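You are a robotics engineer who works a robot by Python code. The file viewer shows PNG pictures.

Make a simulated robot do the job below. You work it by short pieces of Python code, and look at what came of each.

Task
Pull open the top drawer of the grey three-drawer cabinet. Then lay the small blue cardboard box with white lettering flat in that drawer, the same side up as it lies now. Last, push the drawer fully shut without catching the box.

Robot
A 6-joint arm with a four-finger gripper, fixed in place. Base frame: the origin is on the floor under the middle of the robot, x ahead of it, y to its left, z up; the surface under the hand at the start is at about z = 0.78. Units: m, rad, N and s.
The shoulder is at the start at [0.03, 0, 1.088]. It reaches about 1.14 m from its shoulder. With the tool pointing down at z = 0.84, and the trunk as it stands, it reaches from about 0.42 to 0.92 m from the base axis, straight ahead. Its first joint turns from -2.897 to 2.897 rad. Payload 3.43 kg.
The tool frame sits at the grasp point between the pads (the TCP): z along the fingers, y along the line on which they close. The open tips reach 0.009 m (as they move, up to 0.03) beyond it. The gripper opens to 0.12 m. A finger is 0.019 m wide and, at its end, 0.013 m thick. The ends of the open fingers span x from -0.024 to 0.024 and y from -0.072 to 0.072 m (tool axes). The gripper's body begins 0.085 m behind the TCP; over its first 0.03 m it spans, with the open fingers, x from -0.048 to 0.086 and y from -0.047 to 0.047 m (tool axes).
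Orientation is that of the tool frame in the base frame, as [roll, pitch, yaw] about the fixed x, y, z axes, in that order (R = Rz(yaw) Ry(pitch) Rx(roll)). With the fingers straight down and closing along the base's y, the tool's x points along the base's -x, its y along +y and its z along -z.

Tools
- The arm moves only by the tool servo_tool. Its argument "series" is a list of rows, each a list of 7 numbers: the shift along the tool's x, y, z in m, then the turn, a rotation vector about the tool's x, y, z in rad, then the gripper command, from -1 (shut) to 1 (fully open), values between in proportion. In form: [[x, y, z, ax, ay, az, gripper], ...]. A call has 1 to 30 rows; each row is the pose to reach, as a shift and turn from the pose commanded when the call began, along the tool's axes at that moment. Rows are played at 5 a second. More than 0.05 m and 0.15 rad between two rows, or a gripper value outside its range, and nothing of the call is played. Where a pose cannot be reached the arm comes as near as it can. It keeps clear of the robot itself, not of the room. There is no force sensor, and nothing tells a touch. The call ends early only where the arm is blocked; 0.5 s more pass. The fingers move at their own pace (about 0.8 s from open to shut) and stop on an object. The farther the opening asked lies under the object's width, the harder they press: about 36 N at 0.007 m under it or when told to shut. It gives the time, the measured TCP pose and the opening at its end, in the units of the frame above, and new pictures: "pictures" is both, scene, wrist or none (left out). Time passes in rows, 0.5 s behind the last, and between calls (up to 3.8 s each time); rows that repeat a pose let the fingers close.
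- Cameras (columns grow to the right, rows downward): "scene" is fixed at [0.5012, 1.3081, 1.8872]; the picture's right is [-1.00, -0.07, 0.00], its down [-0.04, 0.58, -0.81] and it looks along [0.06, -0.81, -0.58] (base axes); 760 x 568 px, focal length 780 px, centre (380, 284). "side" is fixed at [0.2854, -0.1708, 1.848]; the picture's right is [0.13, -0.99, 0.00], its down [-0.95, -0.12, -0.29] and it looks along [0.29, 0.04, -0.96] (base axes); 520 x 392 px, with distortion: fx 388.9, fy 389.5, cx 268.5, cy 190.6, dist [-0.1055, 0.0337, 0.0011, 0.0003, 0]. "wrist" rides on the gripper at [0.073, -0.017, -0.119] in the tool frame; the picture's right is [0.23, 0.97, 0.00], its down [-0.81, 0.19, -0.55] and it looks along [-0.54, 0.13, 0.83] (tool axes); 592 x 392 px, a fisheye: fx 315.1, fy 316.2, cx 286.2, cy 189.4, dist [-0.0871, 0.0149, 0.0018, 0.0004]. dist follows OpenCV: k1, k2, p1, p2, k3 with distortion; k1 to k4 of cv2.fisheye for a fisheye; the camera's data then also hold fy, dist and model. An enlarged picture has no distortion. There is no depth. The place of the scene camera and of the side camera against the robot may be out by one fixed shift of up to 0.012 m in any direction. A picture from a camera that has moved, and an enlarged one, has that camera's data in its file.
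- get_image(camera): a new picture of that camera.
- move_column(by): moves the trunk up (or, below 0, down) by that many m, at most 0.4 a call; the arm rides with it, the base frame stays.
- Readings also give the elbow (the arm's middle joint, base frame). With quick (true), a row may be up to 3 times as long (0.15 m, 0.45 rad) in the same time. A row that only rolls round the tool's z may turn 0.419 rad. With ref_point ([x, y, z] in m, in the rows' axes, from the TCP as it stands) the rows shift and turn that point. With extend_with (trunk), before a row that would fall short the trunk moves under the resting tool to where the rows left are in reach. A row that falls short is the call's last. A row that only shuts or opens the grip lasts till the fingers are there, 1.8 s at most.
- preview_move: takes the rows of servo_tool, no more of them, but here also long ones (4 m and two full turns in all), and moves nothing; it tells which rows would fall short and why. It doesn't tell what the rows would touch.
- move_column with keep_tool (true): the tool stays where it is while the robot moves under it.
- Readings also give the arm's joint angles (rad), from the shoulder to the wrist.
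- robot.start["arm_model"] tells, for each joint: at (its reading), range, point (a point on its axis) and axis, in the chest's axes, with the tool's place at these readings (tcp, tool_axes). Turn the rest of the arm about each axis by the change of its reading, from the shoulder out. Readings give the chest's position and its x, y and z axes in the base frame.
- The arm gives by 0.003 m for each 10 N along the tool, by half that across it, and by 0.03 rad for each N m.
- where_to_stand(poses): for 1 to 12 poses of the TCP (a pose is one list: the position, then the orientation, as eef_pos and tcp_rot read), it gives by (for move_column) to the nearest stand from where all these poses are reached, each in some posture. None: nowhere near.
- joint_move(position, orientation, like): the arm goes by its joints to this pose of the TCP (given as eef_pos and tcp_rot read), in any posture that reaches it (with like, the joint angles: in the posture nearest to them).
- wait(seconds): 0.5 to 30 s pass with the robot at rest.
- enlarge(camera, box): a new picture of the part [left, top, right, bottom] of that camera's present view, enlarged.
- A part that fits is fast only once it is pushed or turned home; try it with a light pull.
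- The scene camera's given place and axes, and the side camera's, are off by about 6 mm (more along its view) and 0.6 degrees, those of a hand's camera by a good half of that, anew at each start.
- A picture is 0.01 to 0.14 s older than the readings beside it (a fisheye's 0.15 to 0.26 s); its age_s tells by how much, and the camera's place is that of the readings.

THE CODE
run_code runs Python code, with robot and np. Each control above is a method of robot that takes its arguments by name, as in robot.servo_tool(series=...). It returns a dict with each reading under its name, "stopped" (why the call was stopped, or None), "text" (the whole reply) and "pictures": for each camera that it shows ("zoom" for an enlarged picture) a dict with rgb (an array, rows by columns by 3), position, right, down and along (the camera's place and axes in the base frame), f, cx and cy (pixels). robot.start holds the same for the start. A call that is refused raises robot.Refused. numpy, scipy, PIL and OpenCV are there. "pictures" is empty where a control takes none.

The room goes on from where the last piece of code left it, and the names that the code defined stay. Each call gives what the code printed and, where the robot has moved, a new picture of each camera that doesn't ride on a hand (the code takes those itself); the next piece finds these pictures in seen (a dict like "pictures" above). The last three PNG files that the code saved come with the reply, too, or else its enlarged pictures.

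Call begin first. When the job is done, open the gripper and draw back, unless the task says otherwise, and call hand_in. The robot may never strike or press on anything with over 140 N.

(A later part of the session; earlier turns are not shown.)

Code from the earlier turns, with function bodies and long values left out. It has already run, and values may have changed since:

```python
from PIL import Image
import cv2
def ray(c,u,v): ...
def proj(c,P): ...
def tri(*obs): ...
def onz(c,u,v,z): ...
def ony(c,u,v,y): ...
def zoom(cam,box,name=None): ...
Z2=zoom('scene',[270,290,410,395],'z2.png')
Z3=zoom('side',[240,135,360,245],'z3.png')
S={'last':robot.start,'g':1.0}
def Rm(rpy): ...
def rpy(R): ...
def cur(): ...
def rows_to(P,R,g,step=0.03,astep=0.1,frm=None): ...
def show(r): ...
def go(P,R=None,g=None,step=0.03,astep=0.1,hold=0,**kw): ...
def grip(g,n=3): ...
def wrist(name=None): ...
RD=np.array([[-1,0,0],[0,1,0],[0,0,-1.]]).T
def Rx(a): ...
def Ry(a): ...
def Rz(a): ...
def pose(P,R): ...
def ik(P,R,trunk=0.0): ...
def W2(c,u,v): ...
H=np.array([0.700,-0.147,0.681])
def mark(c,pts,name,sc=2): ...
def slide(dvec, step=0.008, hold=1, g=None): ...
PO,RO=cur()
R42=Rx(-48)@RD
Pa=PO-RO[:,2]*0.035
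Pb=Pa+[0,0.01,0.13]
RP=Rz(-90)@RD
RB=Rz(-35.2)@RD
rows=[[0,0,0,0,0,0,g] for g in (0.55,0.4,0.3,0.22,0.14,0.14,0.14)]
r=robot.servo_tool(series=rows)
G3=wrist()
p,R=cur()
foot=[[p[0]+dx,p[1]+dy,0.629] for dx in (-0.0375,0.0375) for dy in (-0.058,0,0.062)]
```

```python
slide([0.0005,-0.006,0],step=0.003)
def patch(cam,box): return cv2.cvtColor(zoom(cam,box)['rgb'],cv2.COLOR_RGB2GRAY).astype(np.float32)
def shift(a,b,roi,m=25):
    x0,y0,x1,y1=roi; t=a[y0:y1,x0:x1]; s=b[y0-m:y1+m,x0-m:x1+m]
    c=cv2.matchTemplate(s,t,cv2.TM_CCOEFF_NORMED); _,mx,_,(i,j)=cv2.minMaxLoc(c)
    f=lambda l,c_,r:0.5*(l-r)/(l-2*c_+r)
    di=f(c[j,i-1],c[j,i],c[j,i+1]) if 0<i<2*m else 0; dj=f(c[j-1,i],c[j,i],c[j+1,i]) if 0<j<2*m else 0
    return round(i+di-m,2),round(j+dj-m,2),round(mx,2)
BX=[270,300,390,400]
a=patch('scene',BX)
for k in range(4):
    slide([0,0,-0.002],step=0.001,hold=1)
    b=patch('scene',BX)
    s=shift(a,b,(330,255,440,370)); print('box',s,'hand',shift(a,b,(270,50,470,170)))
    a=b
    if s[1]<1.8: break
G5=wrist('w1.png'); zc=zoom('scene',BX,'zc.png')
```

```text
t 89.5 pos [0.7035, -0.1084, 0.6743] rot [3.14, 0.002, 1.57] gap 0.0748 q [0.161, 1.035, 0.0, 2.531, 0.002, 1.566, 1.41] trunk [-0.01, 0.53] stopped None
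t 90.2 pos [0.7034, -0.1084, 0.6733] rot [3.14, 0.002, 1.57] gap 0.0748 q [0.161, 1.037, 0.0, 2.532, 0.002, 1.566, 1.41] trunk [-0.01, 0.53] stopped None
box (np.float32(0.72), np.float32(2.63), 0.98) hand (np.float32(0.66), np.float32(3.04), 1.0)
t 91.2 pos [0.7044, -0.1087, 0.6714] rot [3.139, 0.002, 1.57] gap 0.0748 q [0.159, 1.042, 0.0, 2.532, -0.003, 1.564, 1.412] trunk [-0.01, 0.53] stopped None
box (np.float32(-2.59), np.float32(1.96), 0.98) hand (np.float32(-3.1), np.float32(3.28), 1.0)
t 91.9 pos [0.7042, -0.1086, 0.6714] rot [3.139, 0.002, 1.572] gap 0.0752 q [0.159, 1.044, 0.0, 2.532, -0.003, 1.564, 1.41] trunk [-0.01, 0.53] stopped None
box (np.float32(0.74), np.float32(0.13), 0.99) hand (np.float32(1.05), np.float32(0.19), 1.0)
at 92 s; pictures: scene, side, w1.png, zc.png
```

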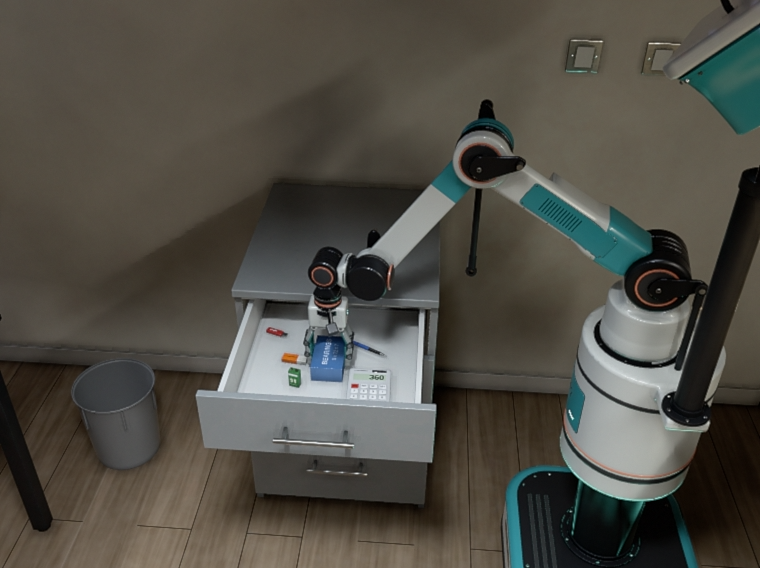

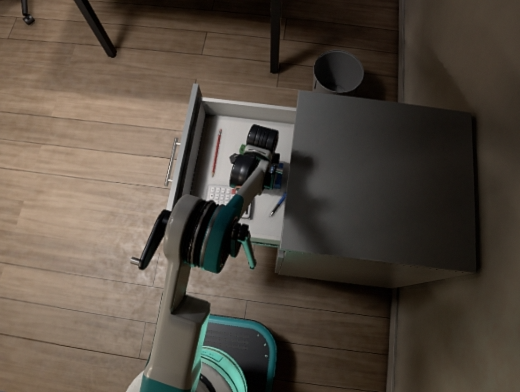

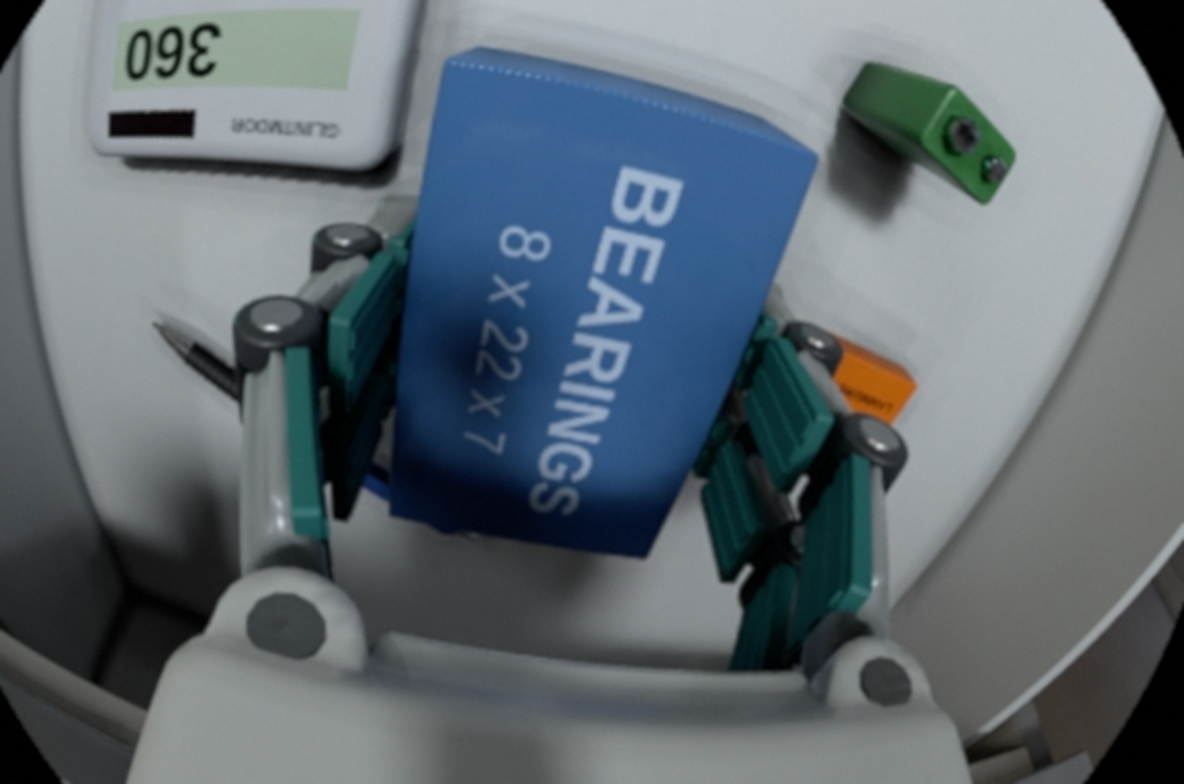

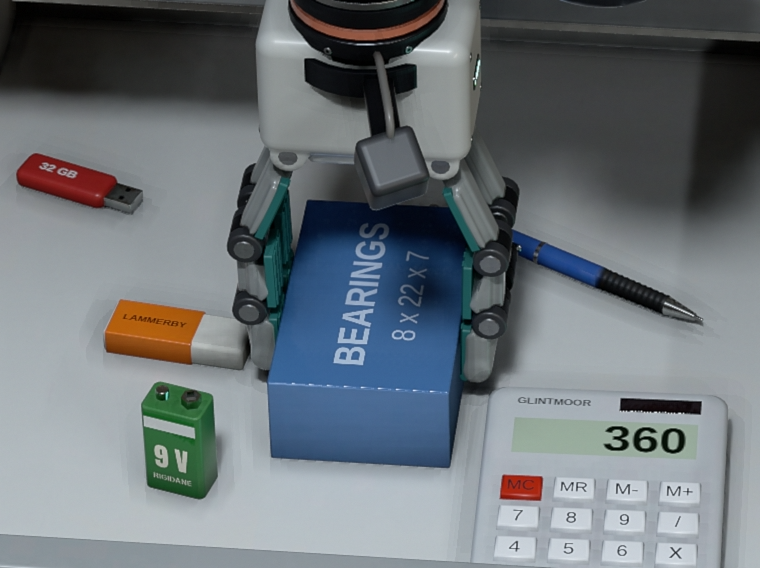

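```python
rows=[[0,0,0,0,0,0,g] for g in (0.25,0.35,0.43,0.43,0.43)]
r=robot.servo_tool(series=rows);S['last']=r;S['g']=0.43;show(r)
wrist('w1.png')
slide([0,0,0.05],step=0.006)
go([0.704,-0.07,0.86],RP,step=0.02,hold=1)
G6=wrist('w2.png'); zc=zoom('scene',[250,300,410,410],'zc.png')
```

```text
t 93.5 pos [0.7027, -0.1079, 0.669] rot [3.141, 0.002, 1.572] gap 0.0856 q [0.159, 1.049, 0.0, 2.538, -0.003, 1.566, 1.41] trunk [-0.01, 0.53] stopped None
t 95.6 pos [0.7038, -0.1084, 0.7192] rot [3.141, 0.002, 1.572] gap 0.0856 q [0.159, 0.953, 0.0, 2.466, -0.003, 1.566, 1.41] trunk [-0.01, 0.53] stopped None
t 97.6 pos [0.7047, -0.0685, 0.8608] rot [3.141, 0.004, 1.572] gap 0.0856 q [0.101, 0.703, 0.0, 2.225, -0.005, 1.567, 1.468] trunk [-0.01, 0.53] stopped None
at 98 s; pictures: scene, side, w1.png, w2.png, zc.png
```

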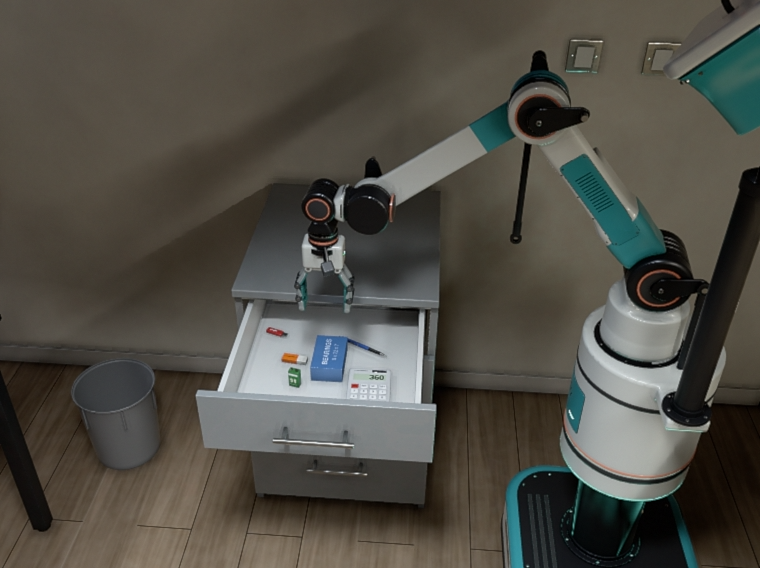

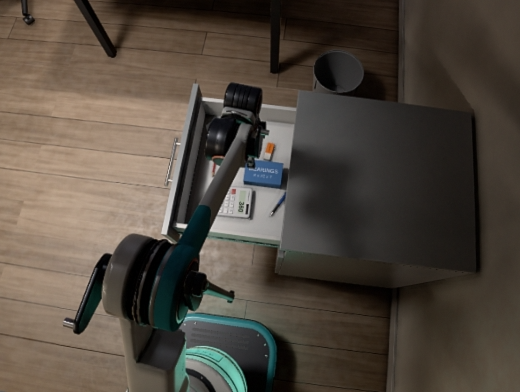

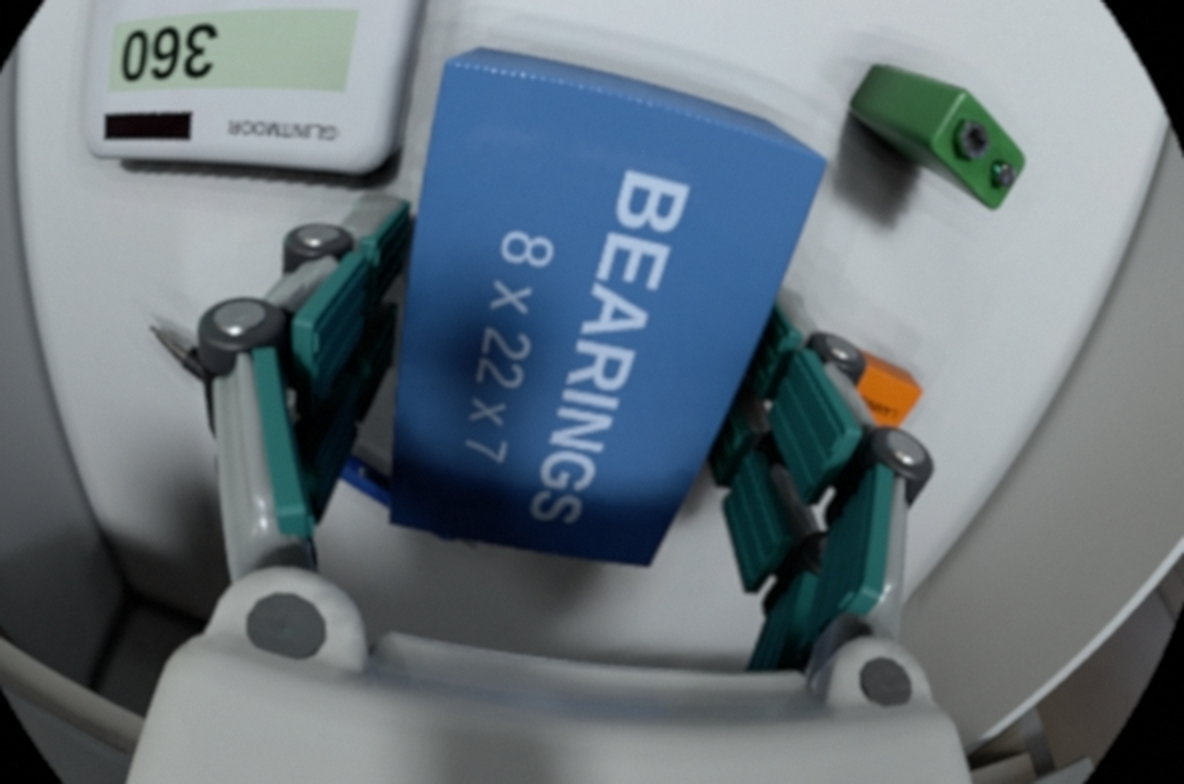

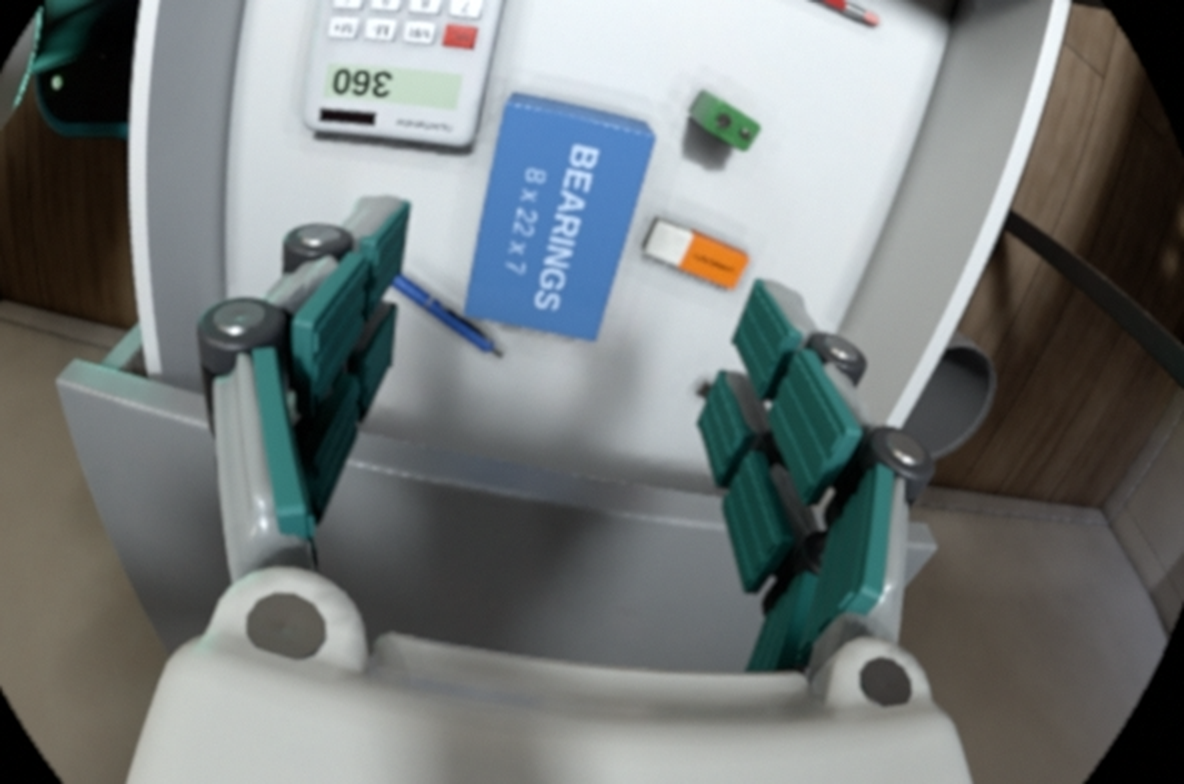

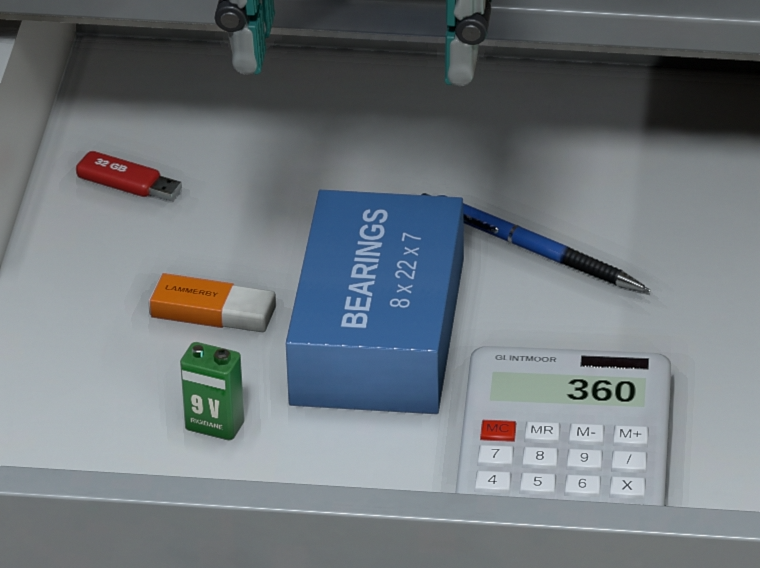

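```python
go([0.70,0.12,0.88],RD,g=-0.45)
go(Pb+[0,0,0.02],Rx(-35)@RD)
go(Pa+[0,0.012,0.01],Rx(-46)@RD,step=0.02,hold=1)
go(Pa,R42,step=0.008,hold=1)
H2=H+[0,0.340,0]
WF=wrist(); mark(WF,[H2+[dx,0,0] for dx in (-0.084,-0.04,0,0.04,0.084)],'w1.png')
print(PO,rpy(RO))
```

```text
t 101.4 pos [0.7004, 0.12, 0.8774] rot [3.139, 0.001, 3.139] gap 0.0324 q [-0.175, 0.681, 0.0, 2.185, 0.003, 1.566, 0.176] trunk [-0.01, 0.53] stopped None
t 103.3 pos [0.6977, 0.2442, 0.8611] rot [-2.528, 0.001, 3.141] gap 0.0324 q [-0.522, 0.949, 0.0, 2.121, -0.546, 1.857, 0.442] trunk [-0.01, 0.53] stopped None
t 106.0 pos [0.7017, 0.2478, 0.717] rot [-2.34, -0.002, -3.14] gap 0.0324 q [-0.56, 1.279, 0.0, 2.283, -0.717, 1.96, 0.414] trunk [-0.01, 0.53] stopped None
t 106.8 pos [0.6984, 0.2345, 0.7113] rot [-2.306, -0.002, -3.139] gap 0.0324 q [-0.555, 1.288, 0.0, 2.313, -0.754, 1.967, 0.394] trunk [-0.01, 0.53] stopped None
[0.6997 0.207  0.688 ] [-2.229 -0.001 -3.141]
at 107 s; pictures: scene, side, w1.png
```

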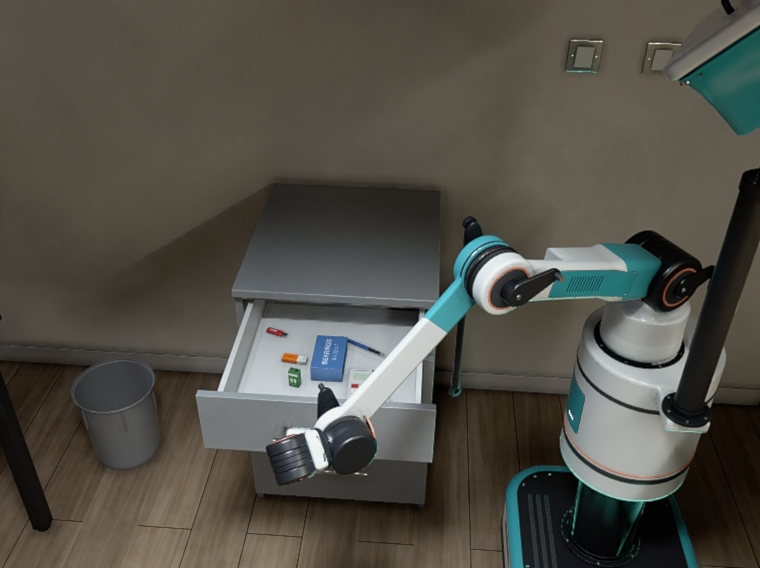

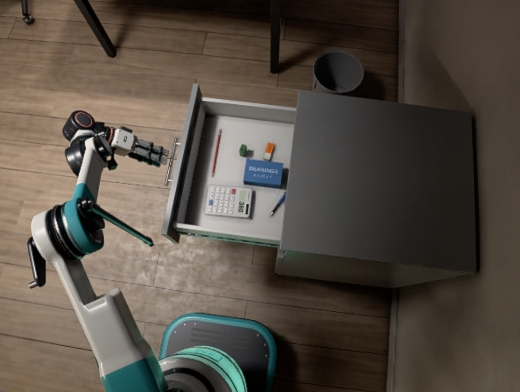

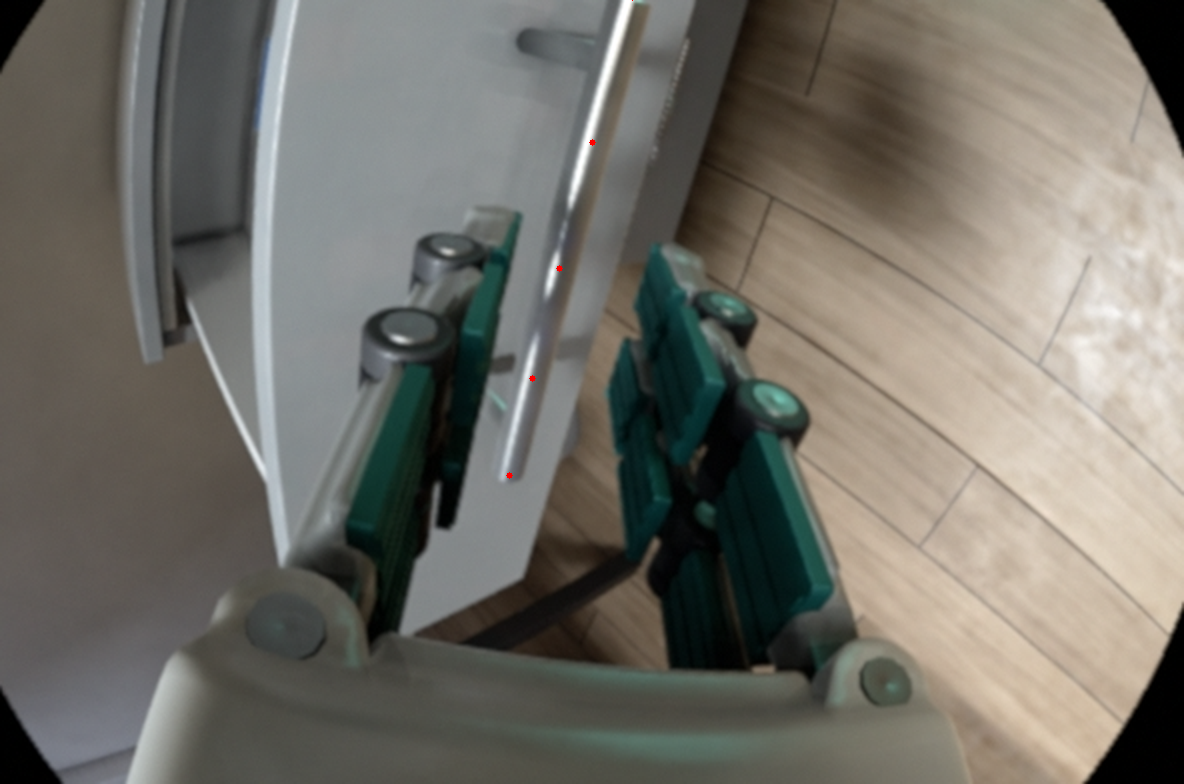

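```python
go([0.6995,0.2065,0.6885],RO,step=0.007,hold=2)
rows=[[0,0,0,0,0,0,g] for g in (-0.6,-0.72,-0.82,-1,-1,-1)]
r=robot.servo_tool(series=rows);S['last']=r;S['g']=-1;show(r)
wrist('w1.png')
if 0.009<r['finger_gap']<0.014:
    slide([0,-0.14,0],step=0.006)
    wrist('w2.png')
    zc=zoom('scene',[200,260,460,450],'zc.png')
```

```text
t 108.5 pos [0.7007, 0.2054, 0.6886] rot [-2.229, -0.003, -3.14] gap 0.0324 q [-0.536, 1.344, 0.0, 2.365, -0.834, 1.981, 0.351] trunk [-0.01, 0.53] stopped None
t 110.9 pos [0.699, 0.2055, 0.6882] rot [-2.229, -0.001, -3.141] gap 0.0117 q [-0.536, 1.347, 0.0, 2.365, -0.836, 1.983, 0.353] trunk [-0.01, 0.53] stopped None
t 116.1 pos [0.7006, 0.0667, 0.6874] rot [-2.233, 0.001, -3.139] gap 0.0117 q [-0.367, 1.241, 0.0, 2.534, -0.874, 1.852, 0.236] trunk [-0.01, 0.53] stopped None
at 116 s; pictures: scene, side, w1.png, w2.png, zc.png
```

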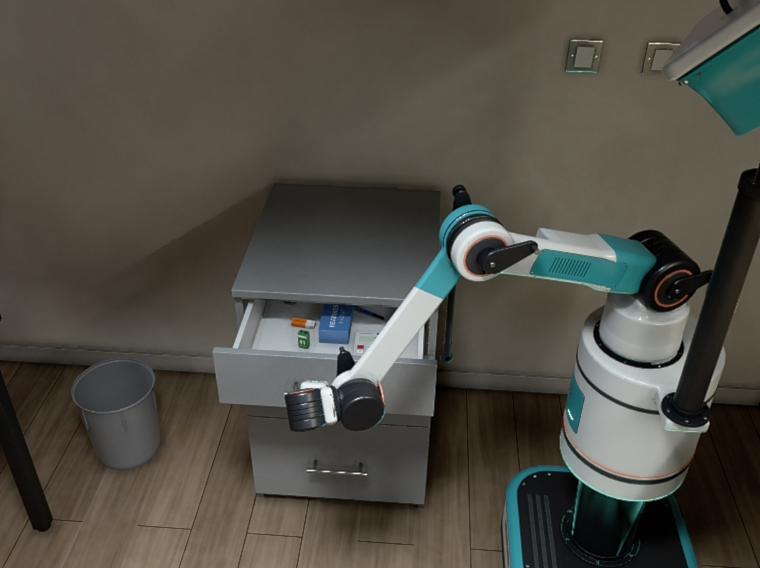

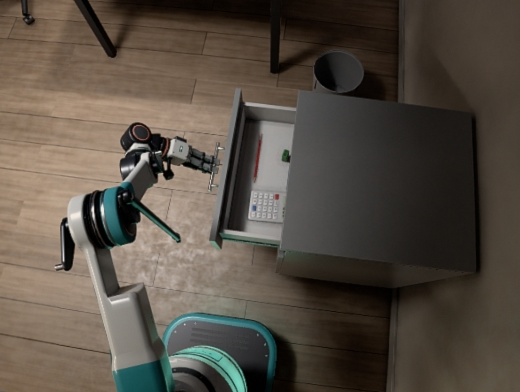

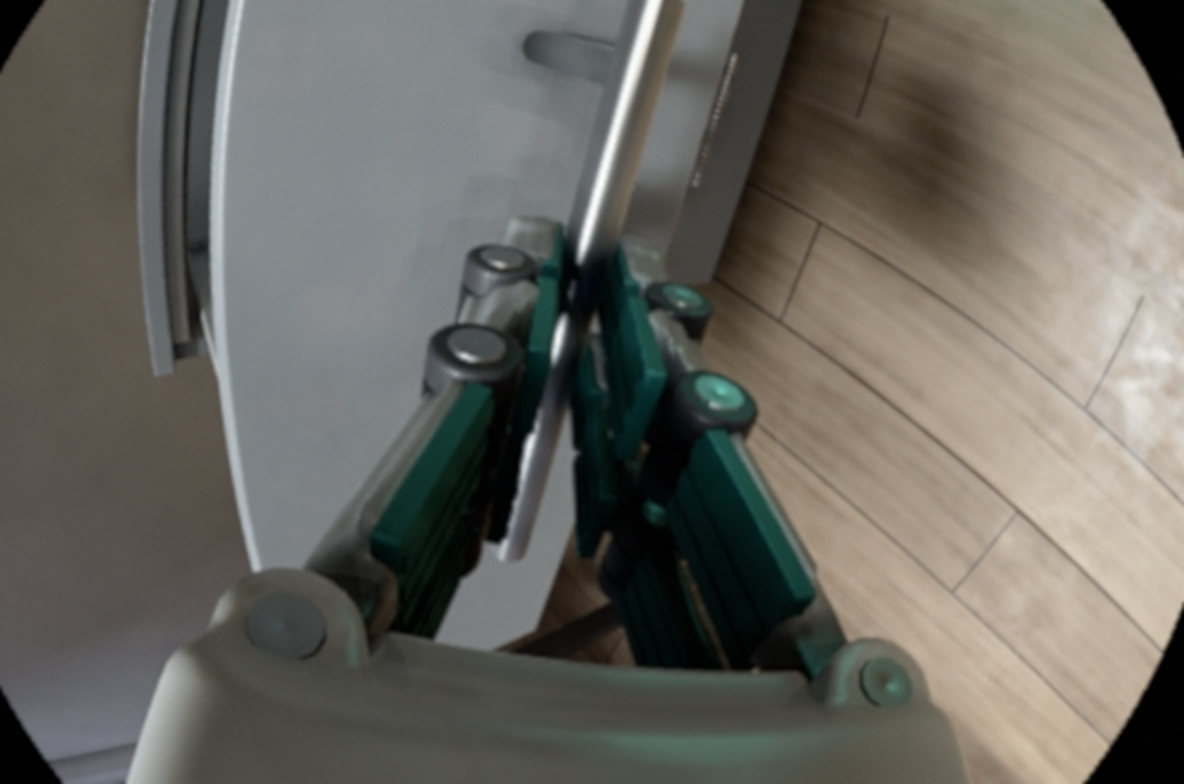

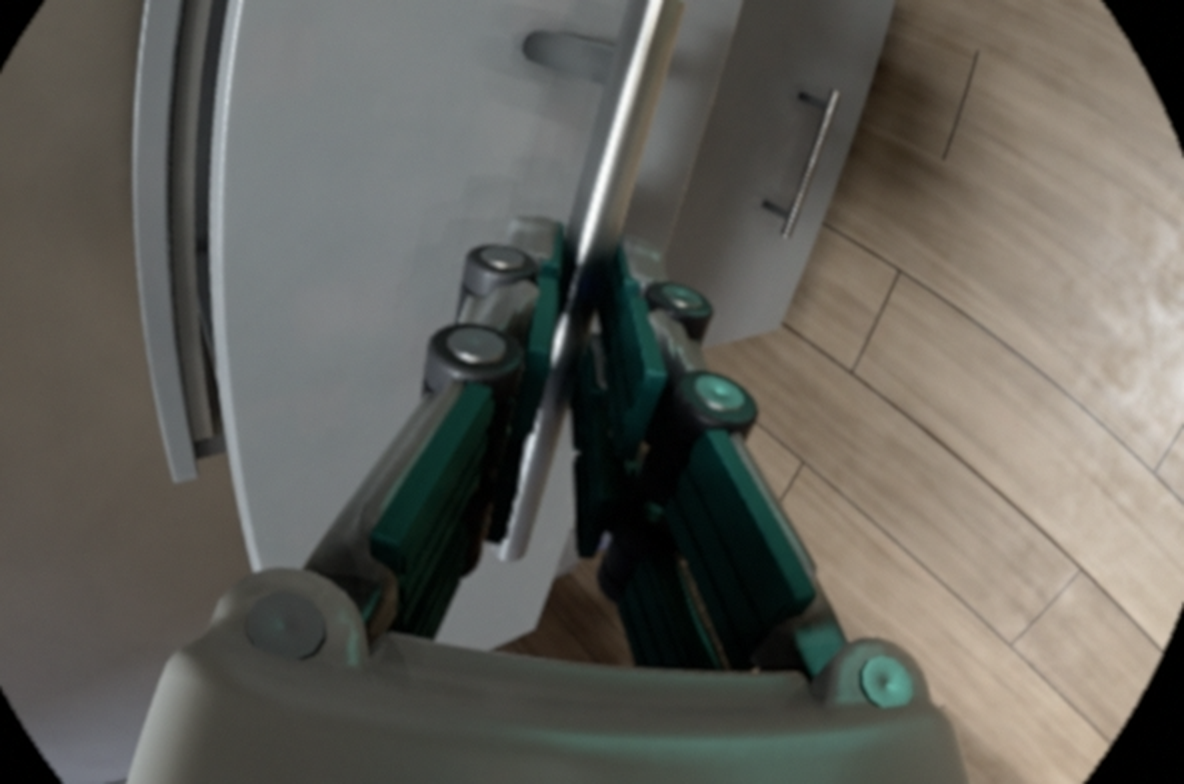

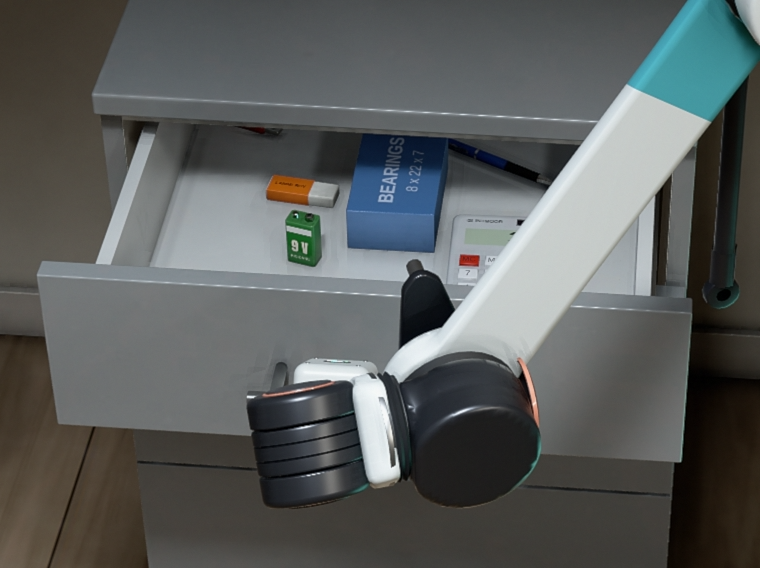

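```python
slide([0,-0.09,0],step=0.006)
zc=zoom('scene',[210,270,450,400],'zc.png')
p=cur()[0]; slide([0,-0.113-p[1],0],step=0.006)
p=cur()[0]; slide([0,-0.1335-p[1],0],step=0.002,hold=2)
K1=wrist('w1.png')
```

```text
t 119.6 pos [0.7005, -0.0243, 0.6874] rot [-2.233, 0.001, -3.137] gap 0.0117 q [-0.244, 1.204, 0.0, 2.604, -0.892, 1.756, 0.157] trunk [-0.01, 0.53] stopped None
t 123.0 pos [0.6991, -0.1117, 0.6878] rot [-2.236, 0.002, -3.138] gap 0.0117 q [-0.117, 1.185, 0.0, 2.642, -0.902, 1.656, 0.075] trunk [-0.01, 0.53] stopped None
t 125.6 pos [0.6993, -0.1335, 0.6863] rot [-2.236, 0.002, -3.138] gap 0.0117 q [-0.086, 1.182, 0.0, 2.648, -0.902, 1.63, 0.058] trunk [-0.01, 0.53] stopped None
at 126 s; pictures: scene, side, zc.png, w1.png
```

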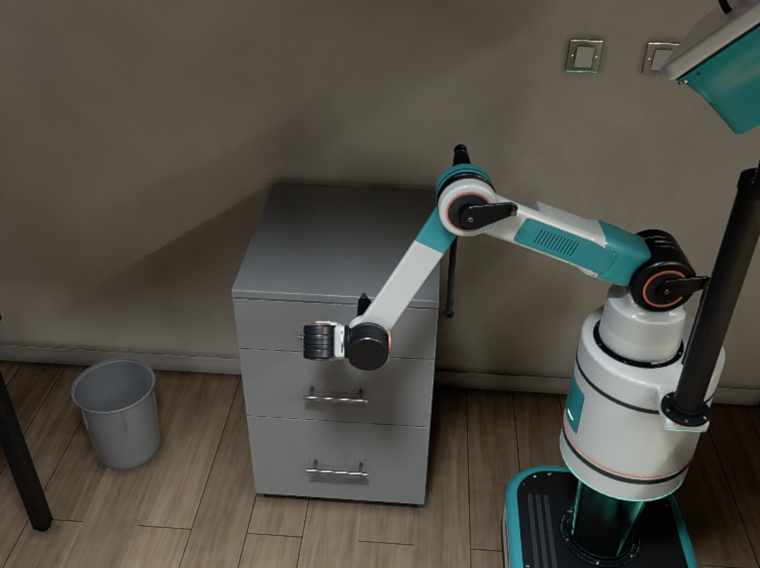

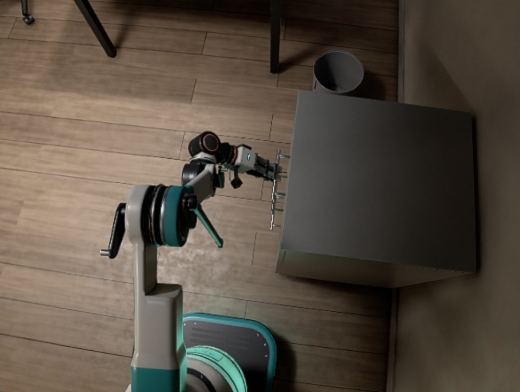

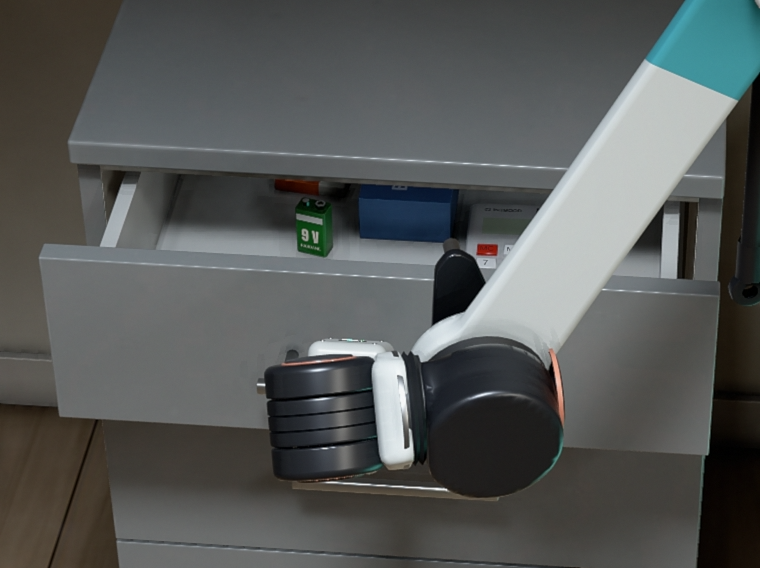

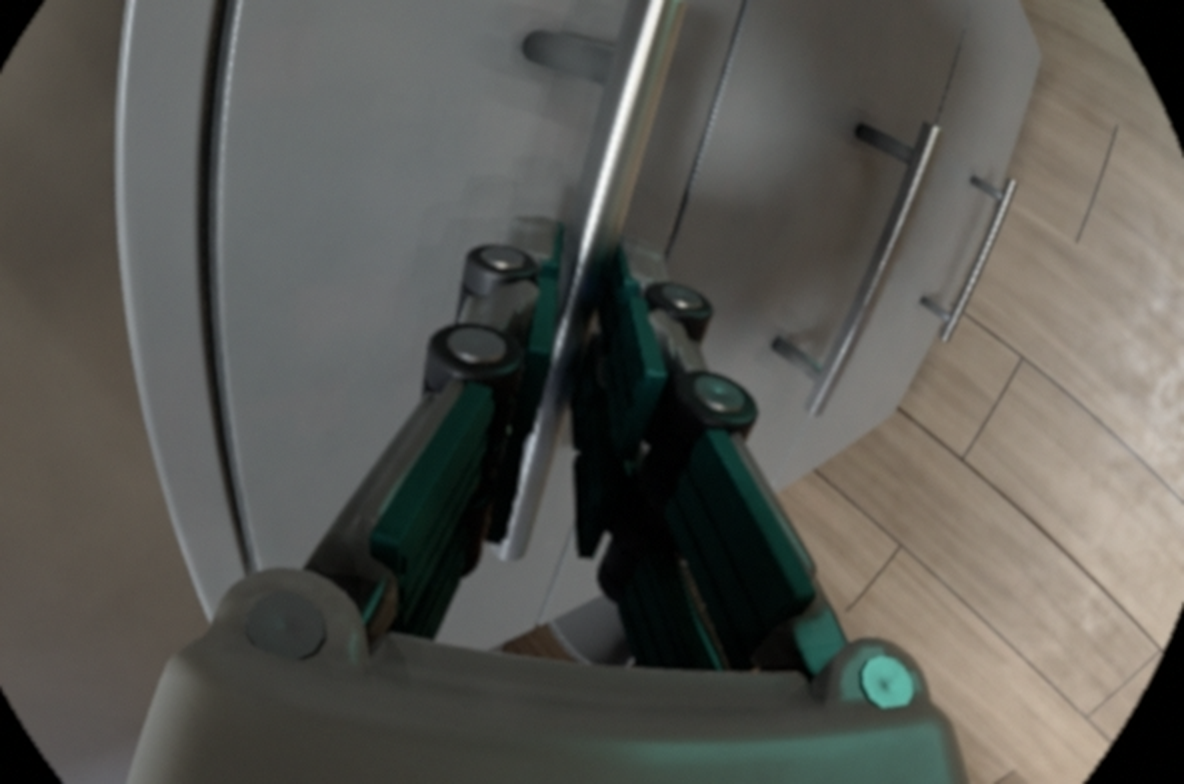

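```python
slide([0,-0.002,0],step=0.001,hold=2)
rows=[[0,0,0,0,0,0,g] for g in (-0.8,-0.65,-0.53,-0.53,-0.53)]
r=robot.servo_tool(series=rows);S['last']=r;S['g']=-0.53;show(r)
wrist('w1.png')
p,R=cur()
slide(-R[:,2]*0.05,step=0.007)
go([0.68,0.0,0.84],Rx(-35)@RD)
go([0.55,0.10,1.0],RD,g=1,hold=1)
Z2b=zoom('scene',[270,290,410,395])
Image.fromarray(np.hstack([Z2['rgb'],Z2b['rgb']])).save('cmp.png')
g=lambda c:cv2.cvtColor(c['rgb'],cv2.COLOR_RGB2GRAY).astype(np.float32)
print('top handle shift px',shift(g(Z2),g(Z2b),(140,185,550,300)),'2nd',shift(g(Z2),g(Z2b),(180,500,540,555),m=10))
Z3b=zoom('side',[240,135,360,245])
Image.fromarray(np.hstack([Z3['rgb'],Z3b['rgb']])).save('cmp2.png')
print('side',shift(g(Z3),g(Z3b),(165,45,222,130),m=10))
```

```text
t 126.5 pos [0.6993, -0.1336, 0.6864] rot [-2.241, 0.003, -3.139] gap 0.0117 q [-0.084, 1.18, 0.0, 2.648, -0.899, 1.63, 0.056] trunk [-0.01, 0.53] stopped None
t 128.1 pos [0.6986, -0.1372, 0.6902] rot [-2.225, 0.002, -3.14] gap 0.0284 q [-0.082, 1.183, 0.0, 2.646, -0.913, 1.634, 0.052] trunk [-0.01, 0.53] stopped None
t 130.1 pos [0.6984, -0.0969, 0.7219] rot [-2.227, -0.001, 3.141] gap 0.0284 q [-0.14, 1.121, 0.0, 2.604, -0.909, 1.679, 0.087] trunk [-0.01, 0.53] stopped None
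t 131.8 pos [0.6798, -0.0023, 0.8391] rot [-2.529, 0.001, 3.141] gap 0.0284 q [-0.208, 0.784, 0.0, 2.372, -0.602, 1.686, 0.173] trunk [-0.01, 0.53] stopped None
t 134.0 pos [0.5509, 0.1014, 0.9985] rot [-3.14, -0.001, 3.141] gap 0.1193 q [-0.192, 0.22, 0.0, 2.073, -0.002, 1.569, 0.194] trunk [-0.01, 0.53] stopped None
top handle shift px (np.float32(-0.01), np.float32(-0.0), 1.0) 2nd (np.float32(-0.01), np.float32(0.01), 1.0)
side (np.float32(0.0), np.float32(-0.05), 0.99)
at 134 s; pictures: scene, side, w1.png, cmp.png, cmp2.png
```

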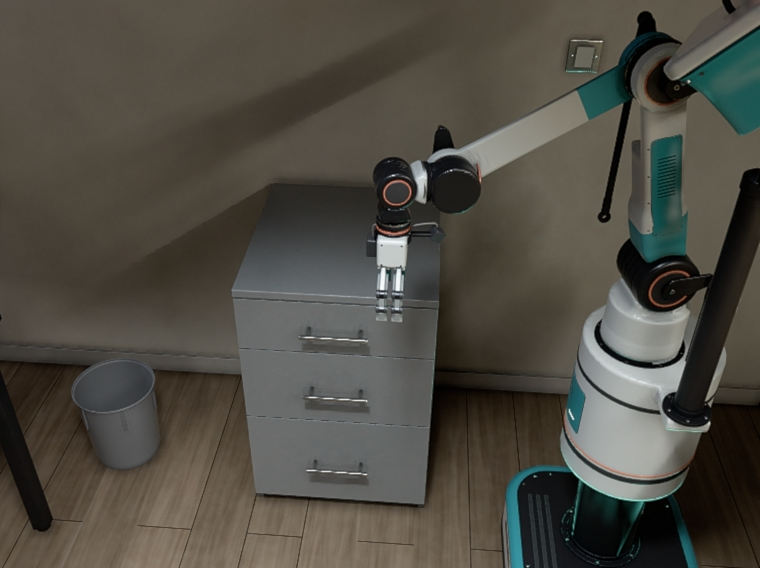

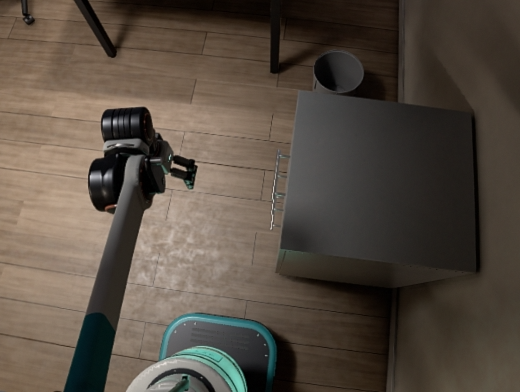

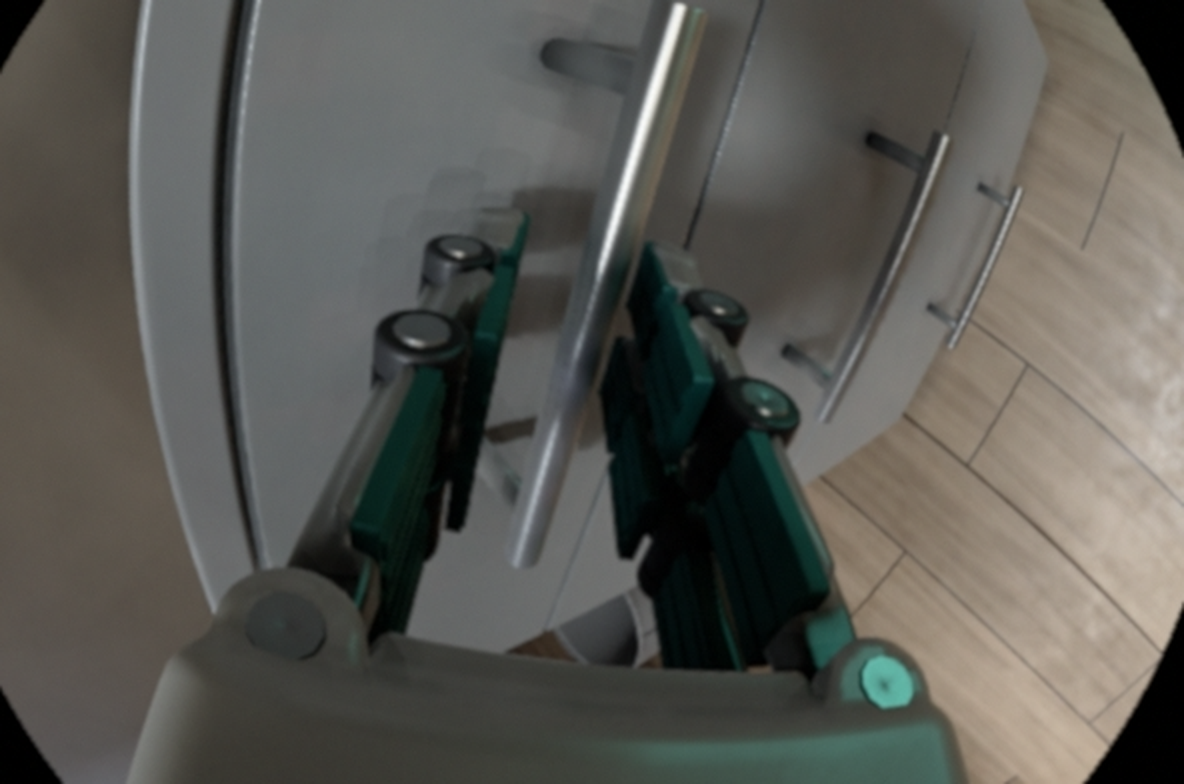

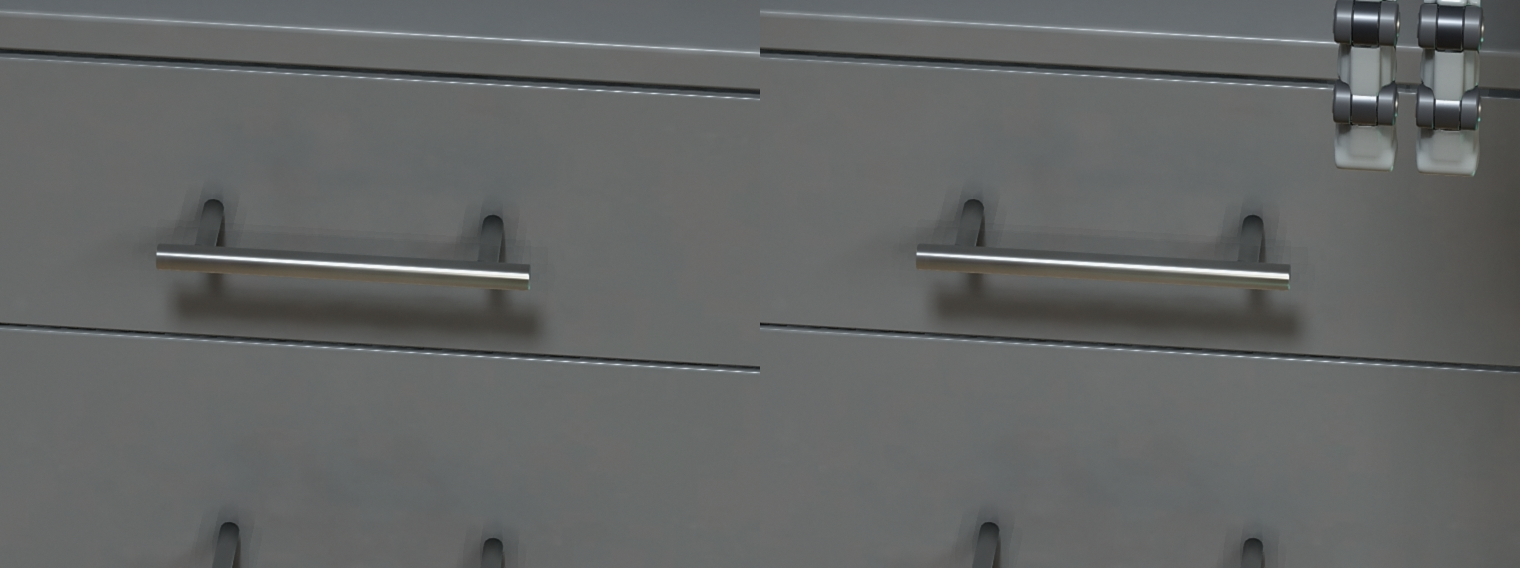

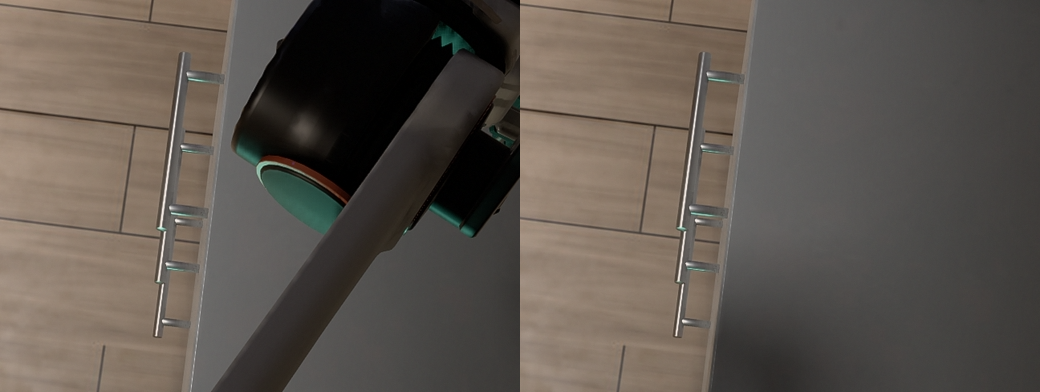

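Request:
hand_in()

```text
Handed in.
```

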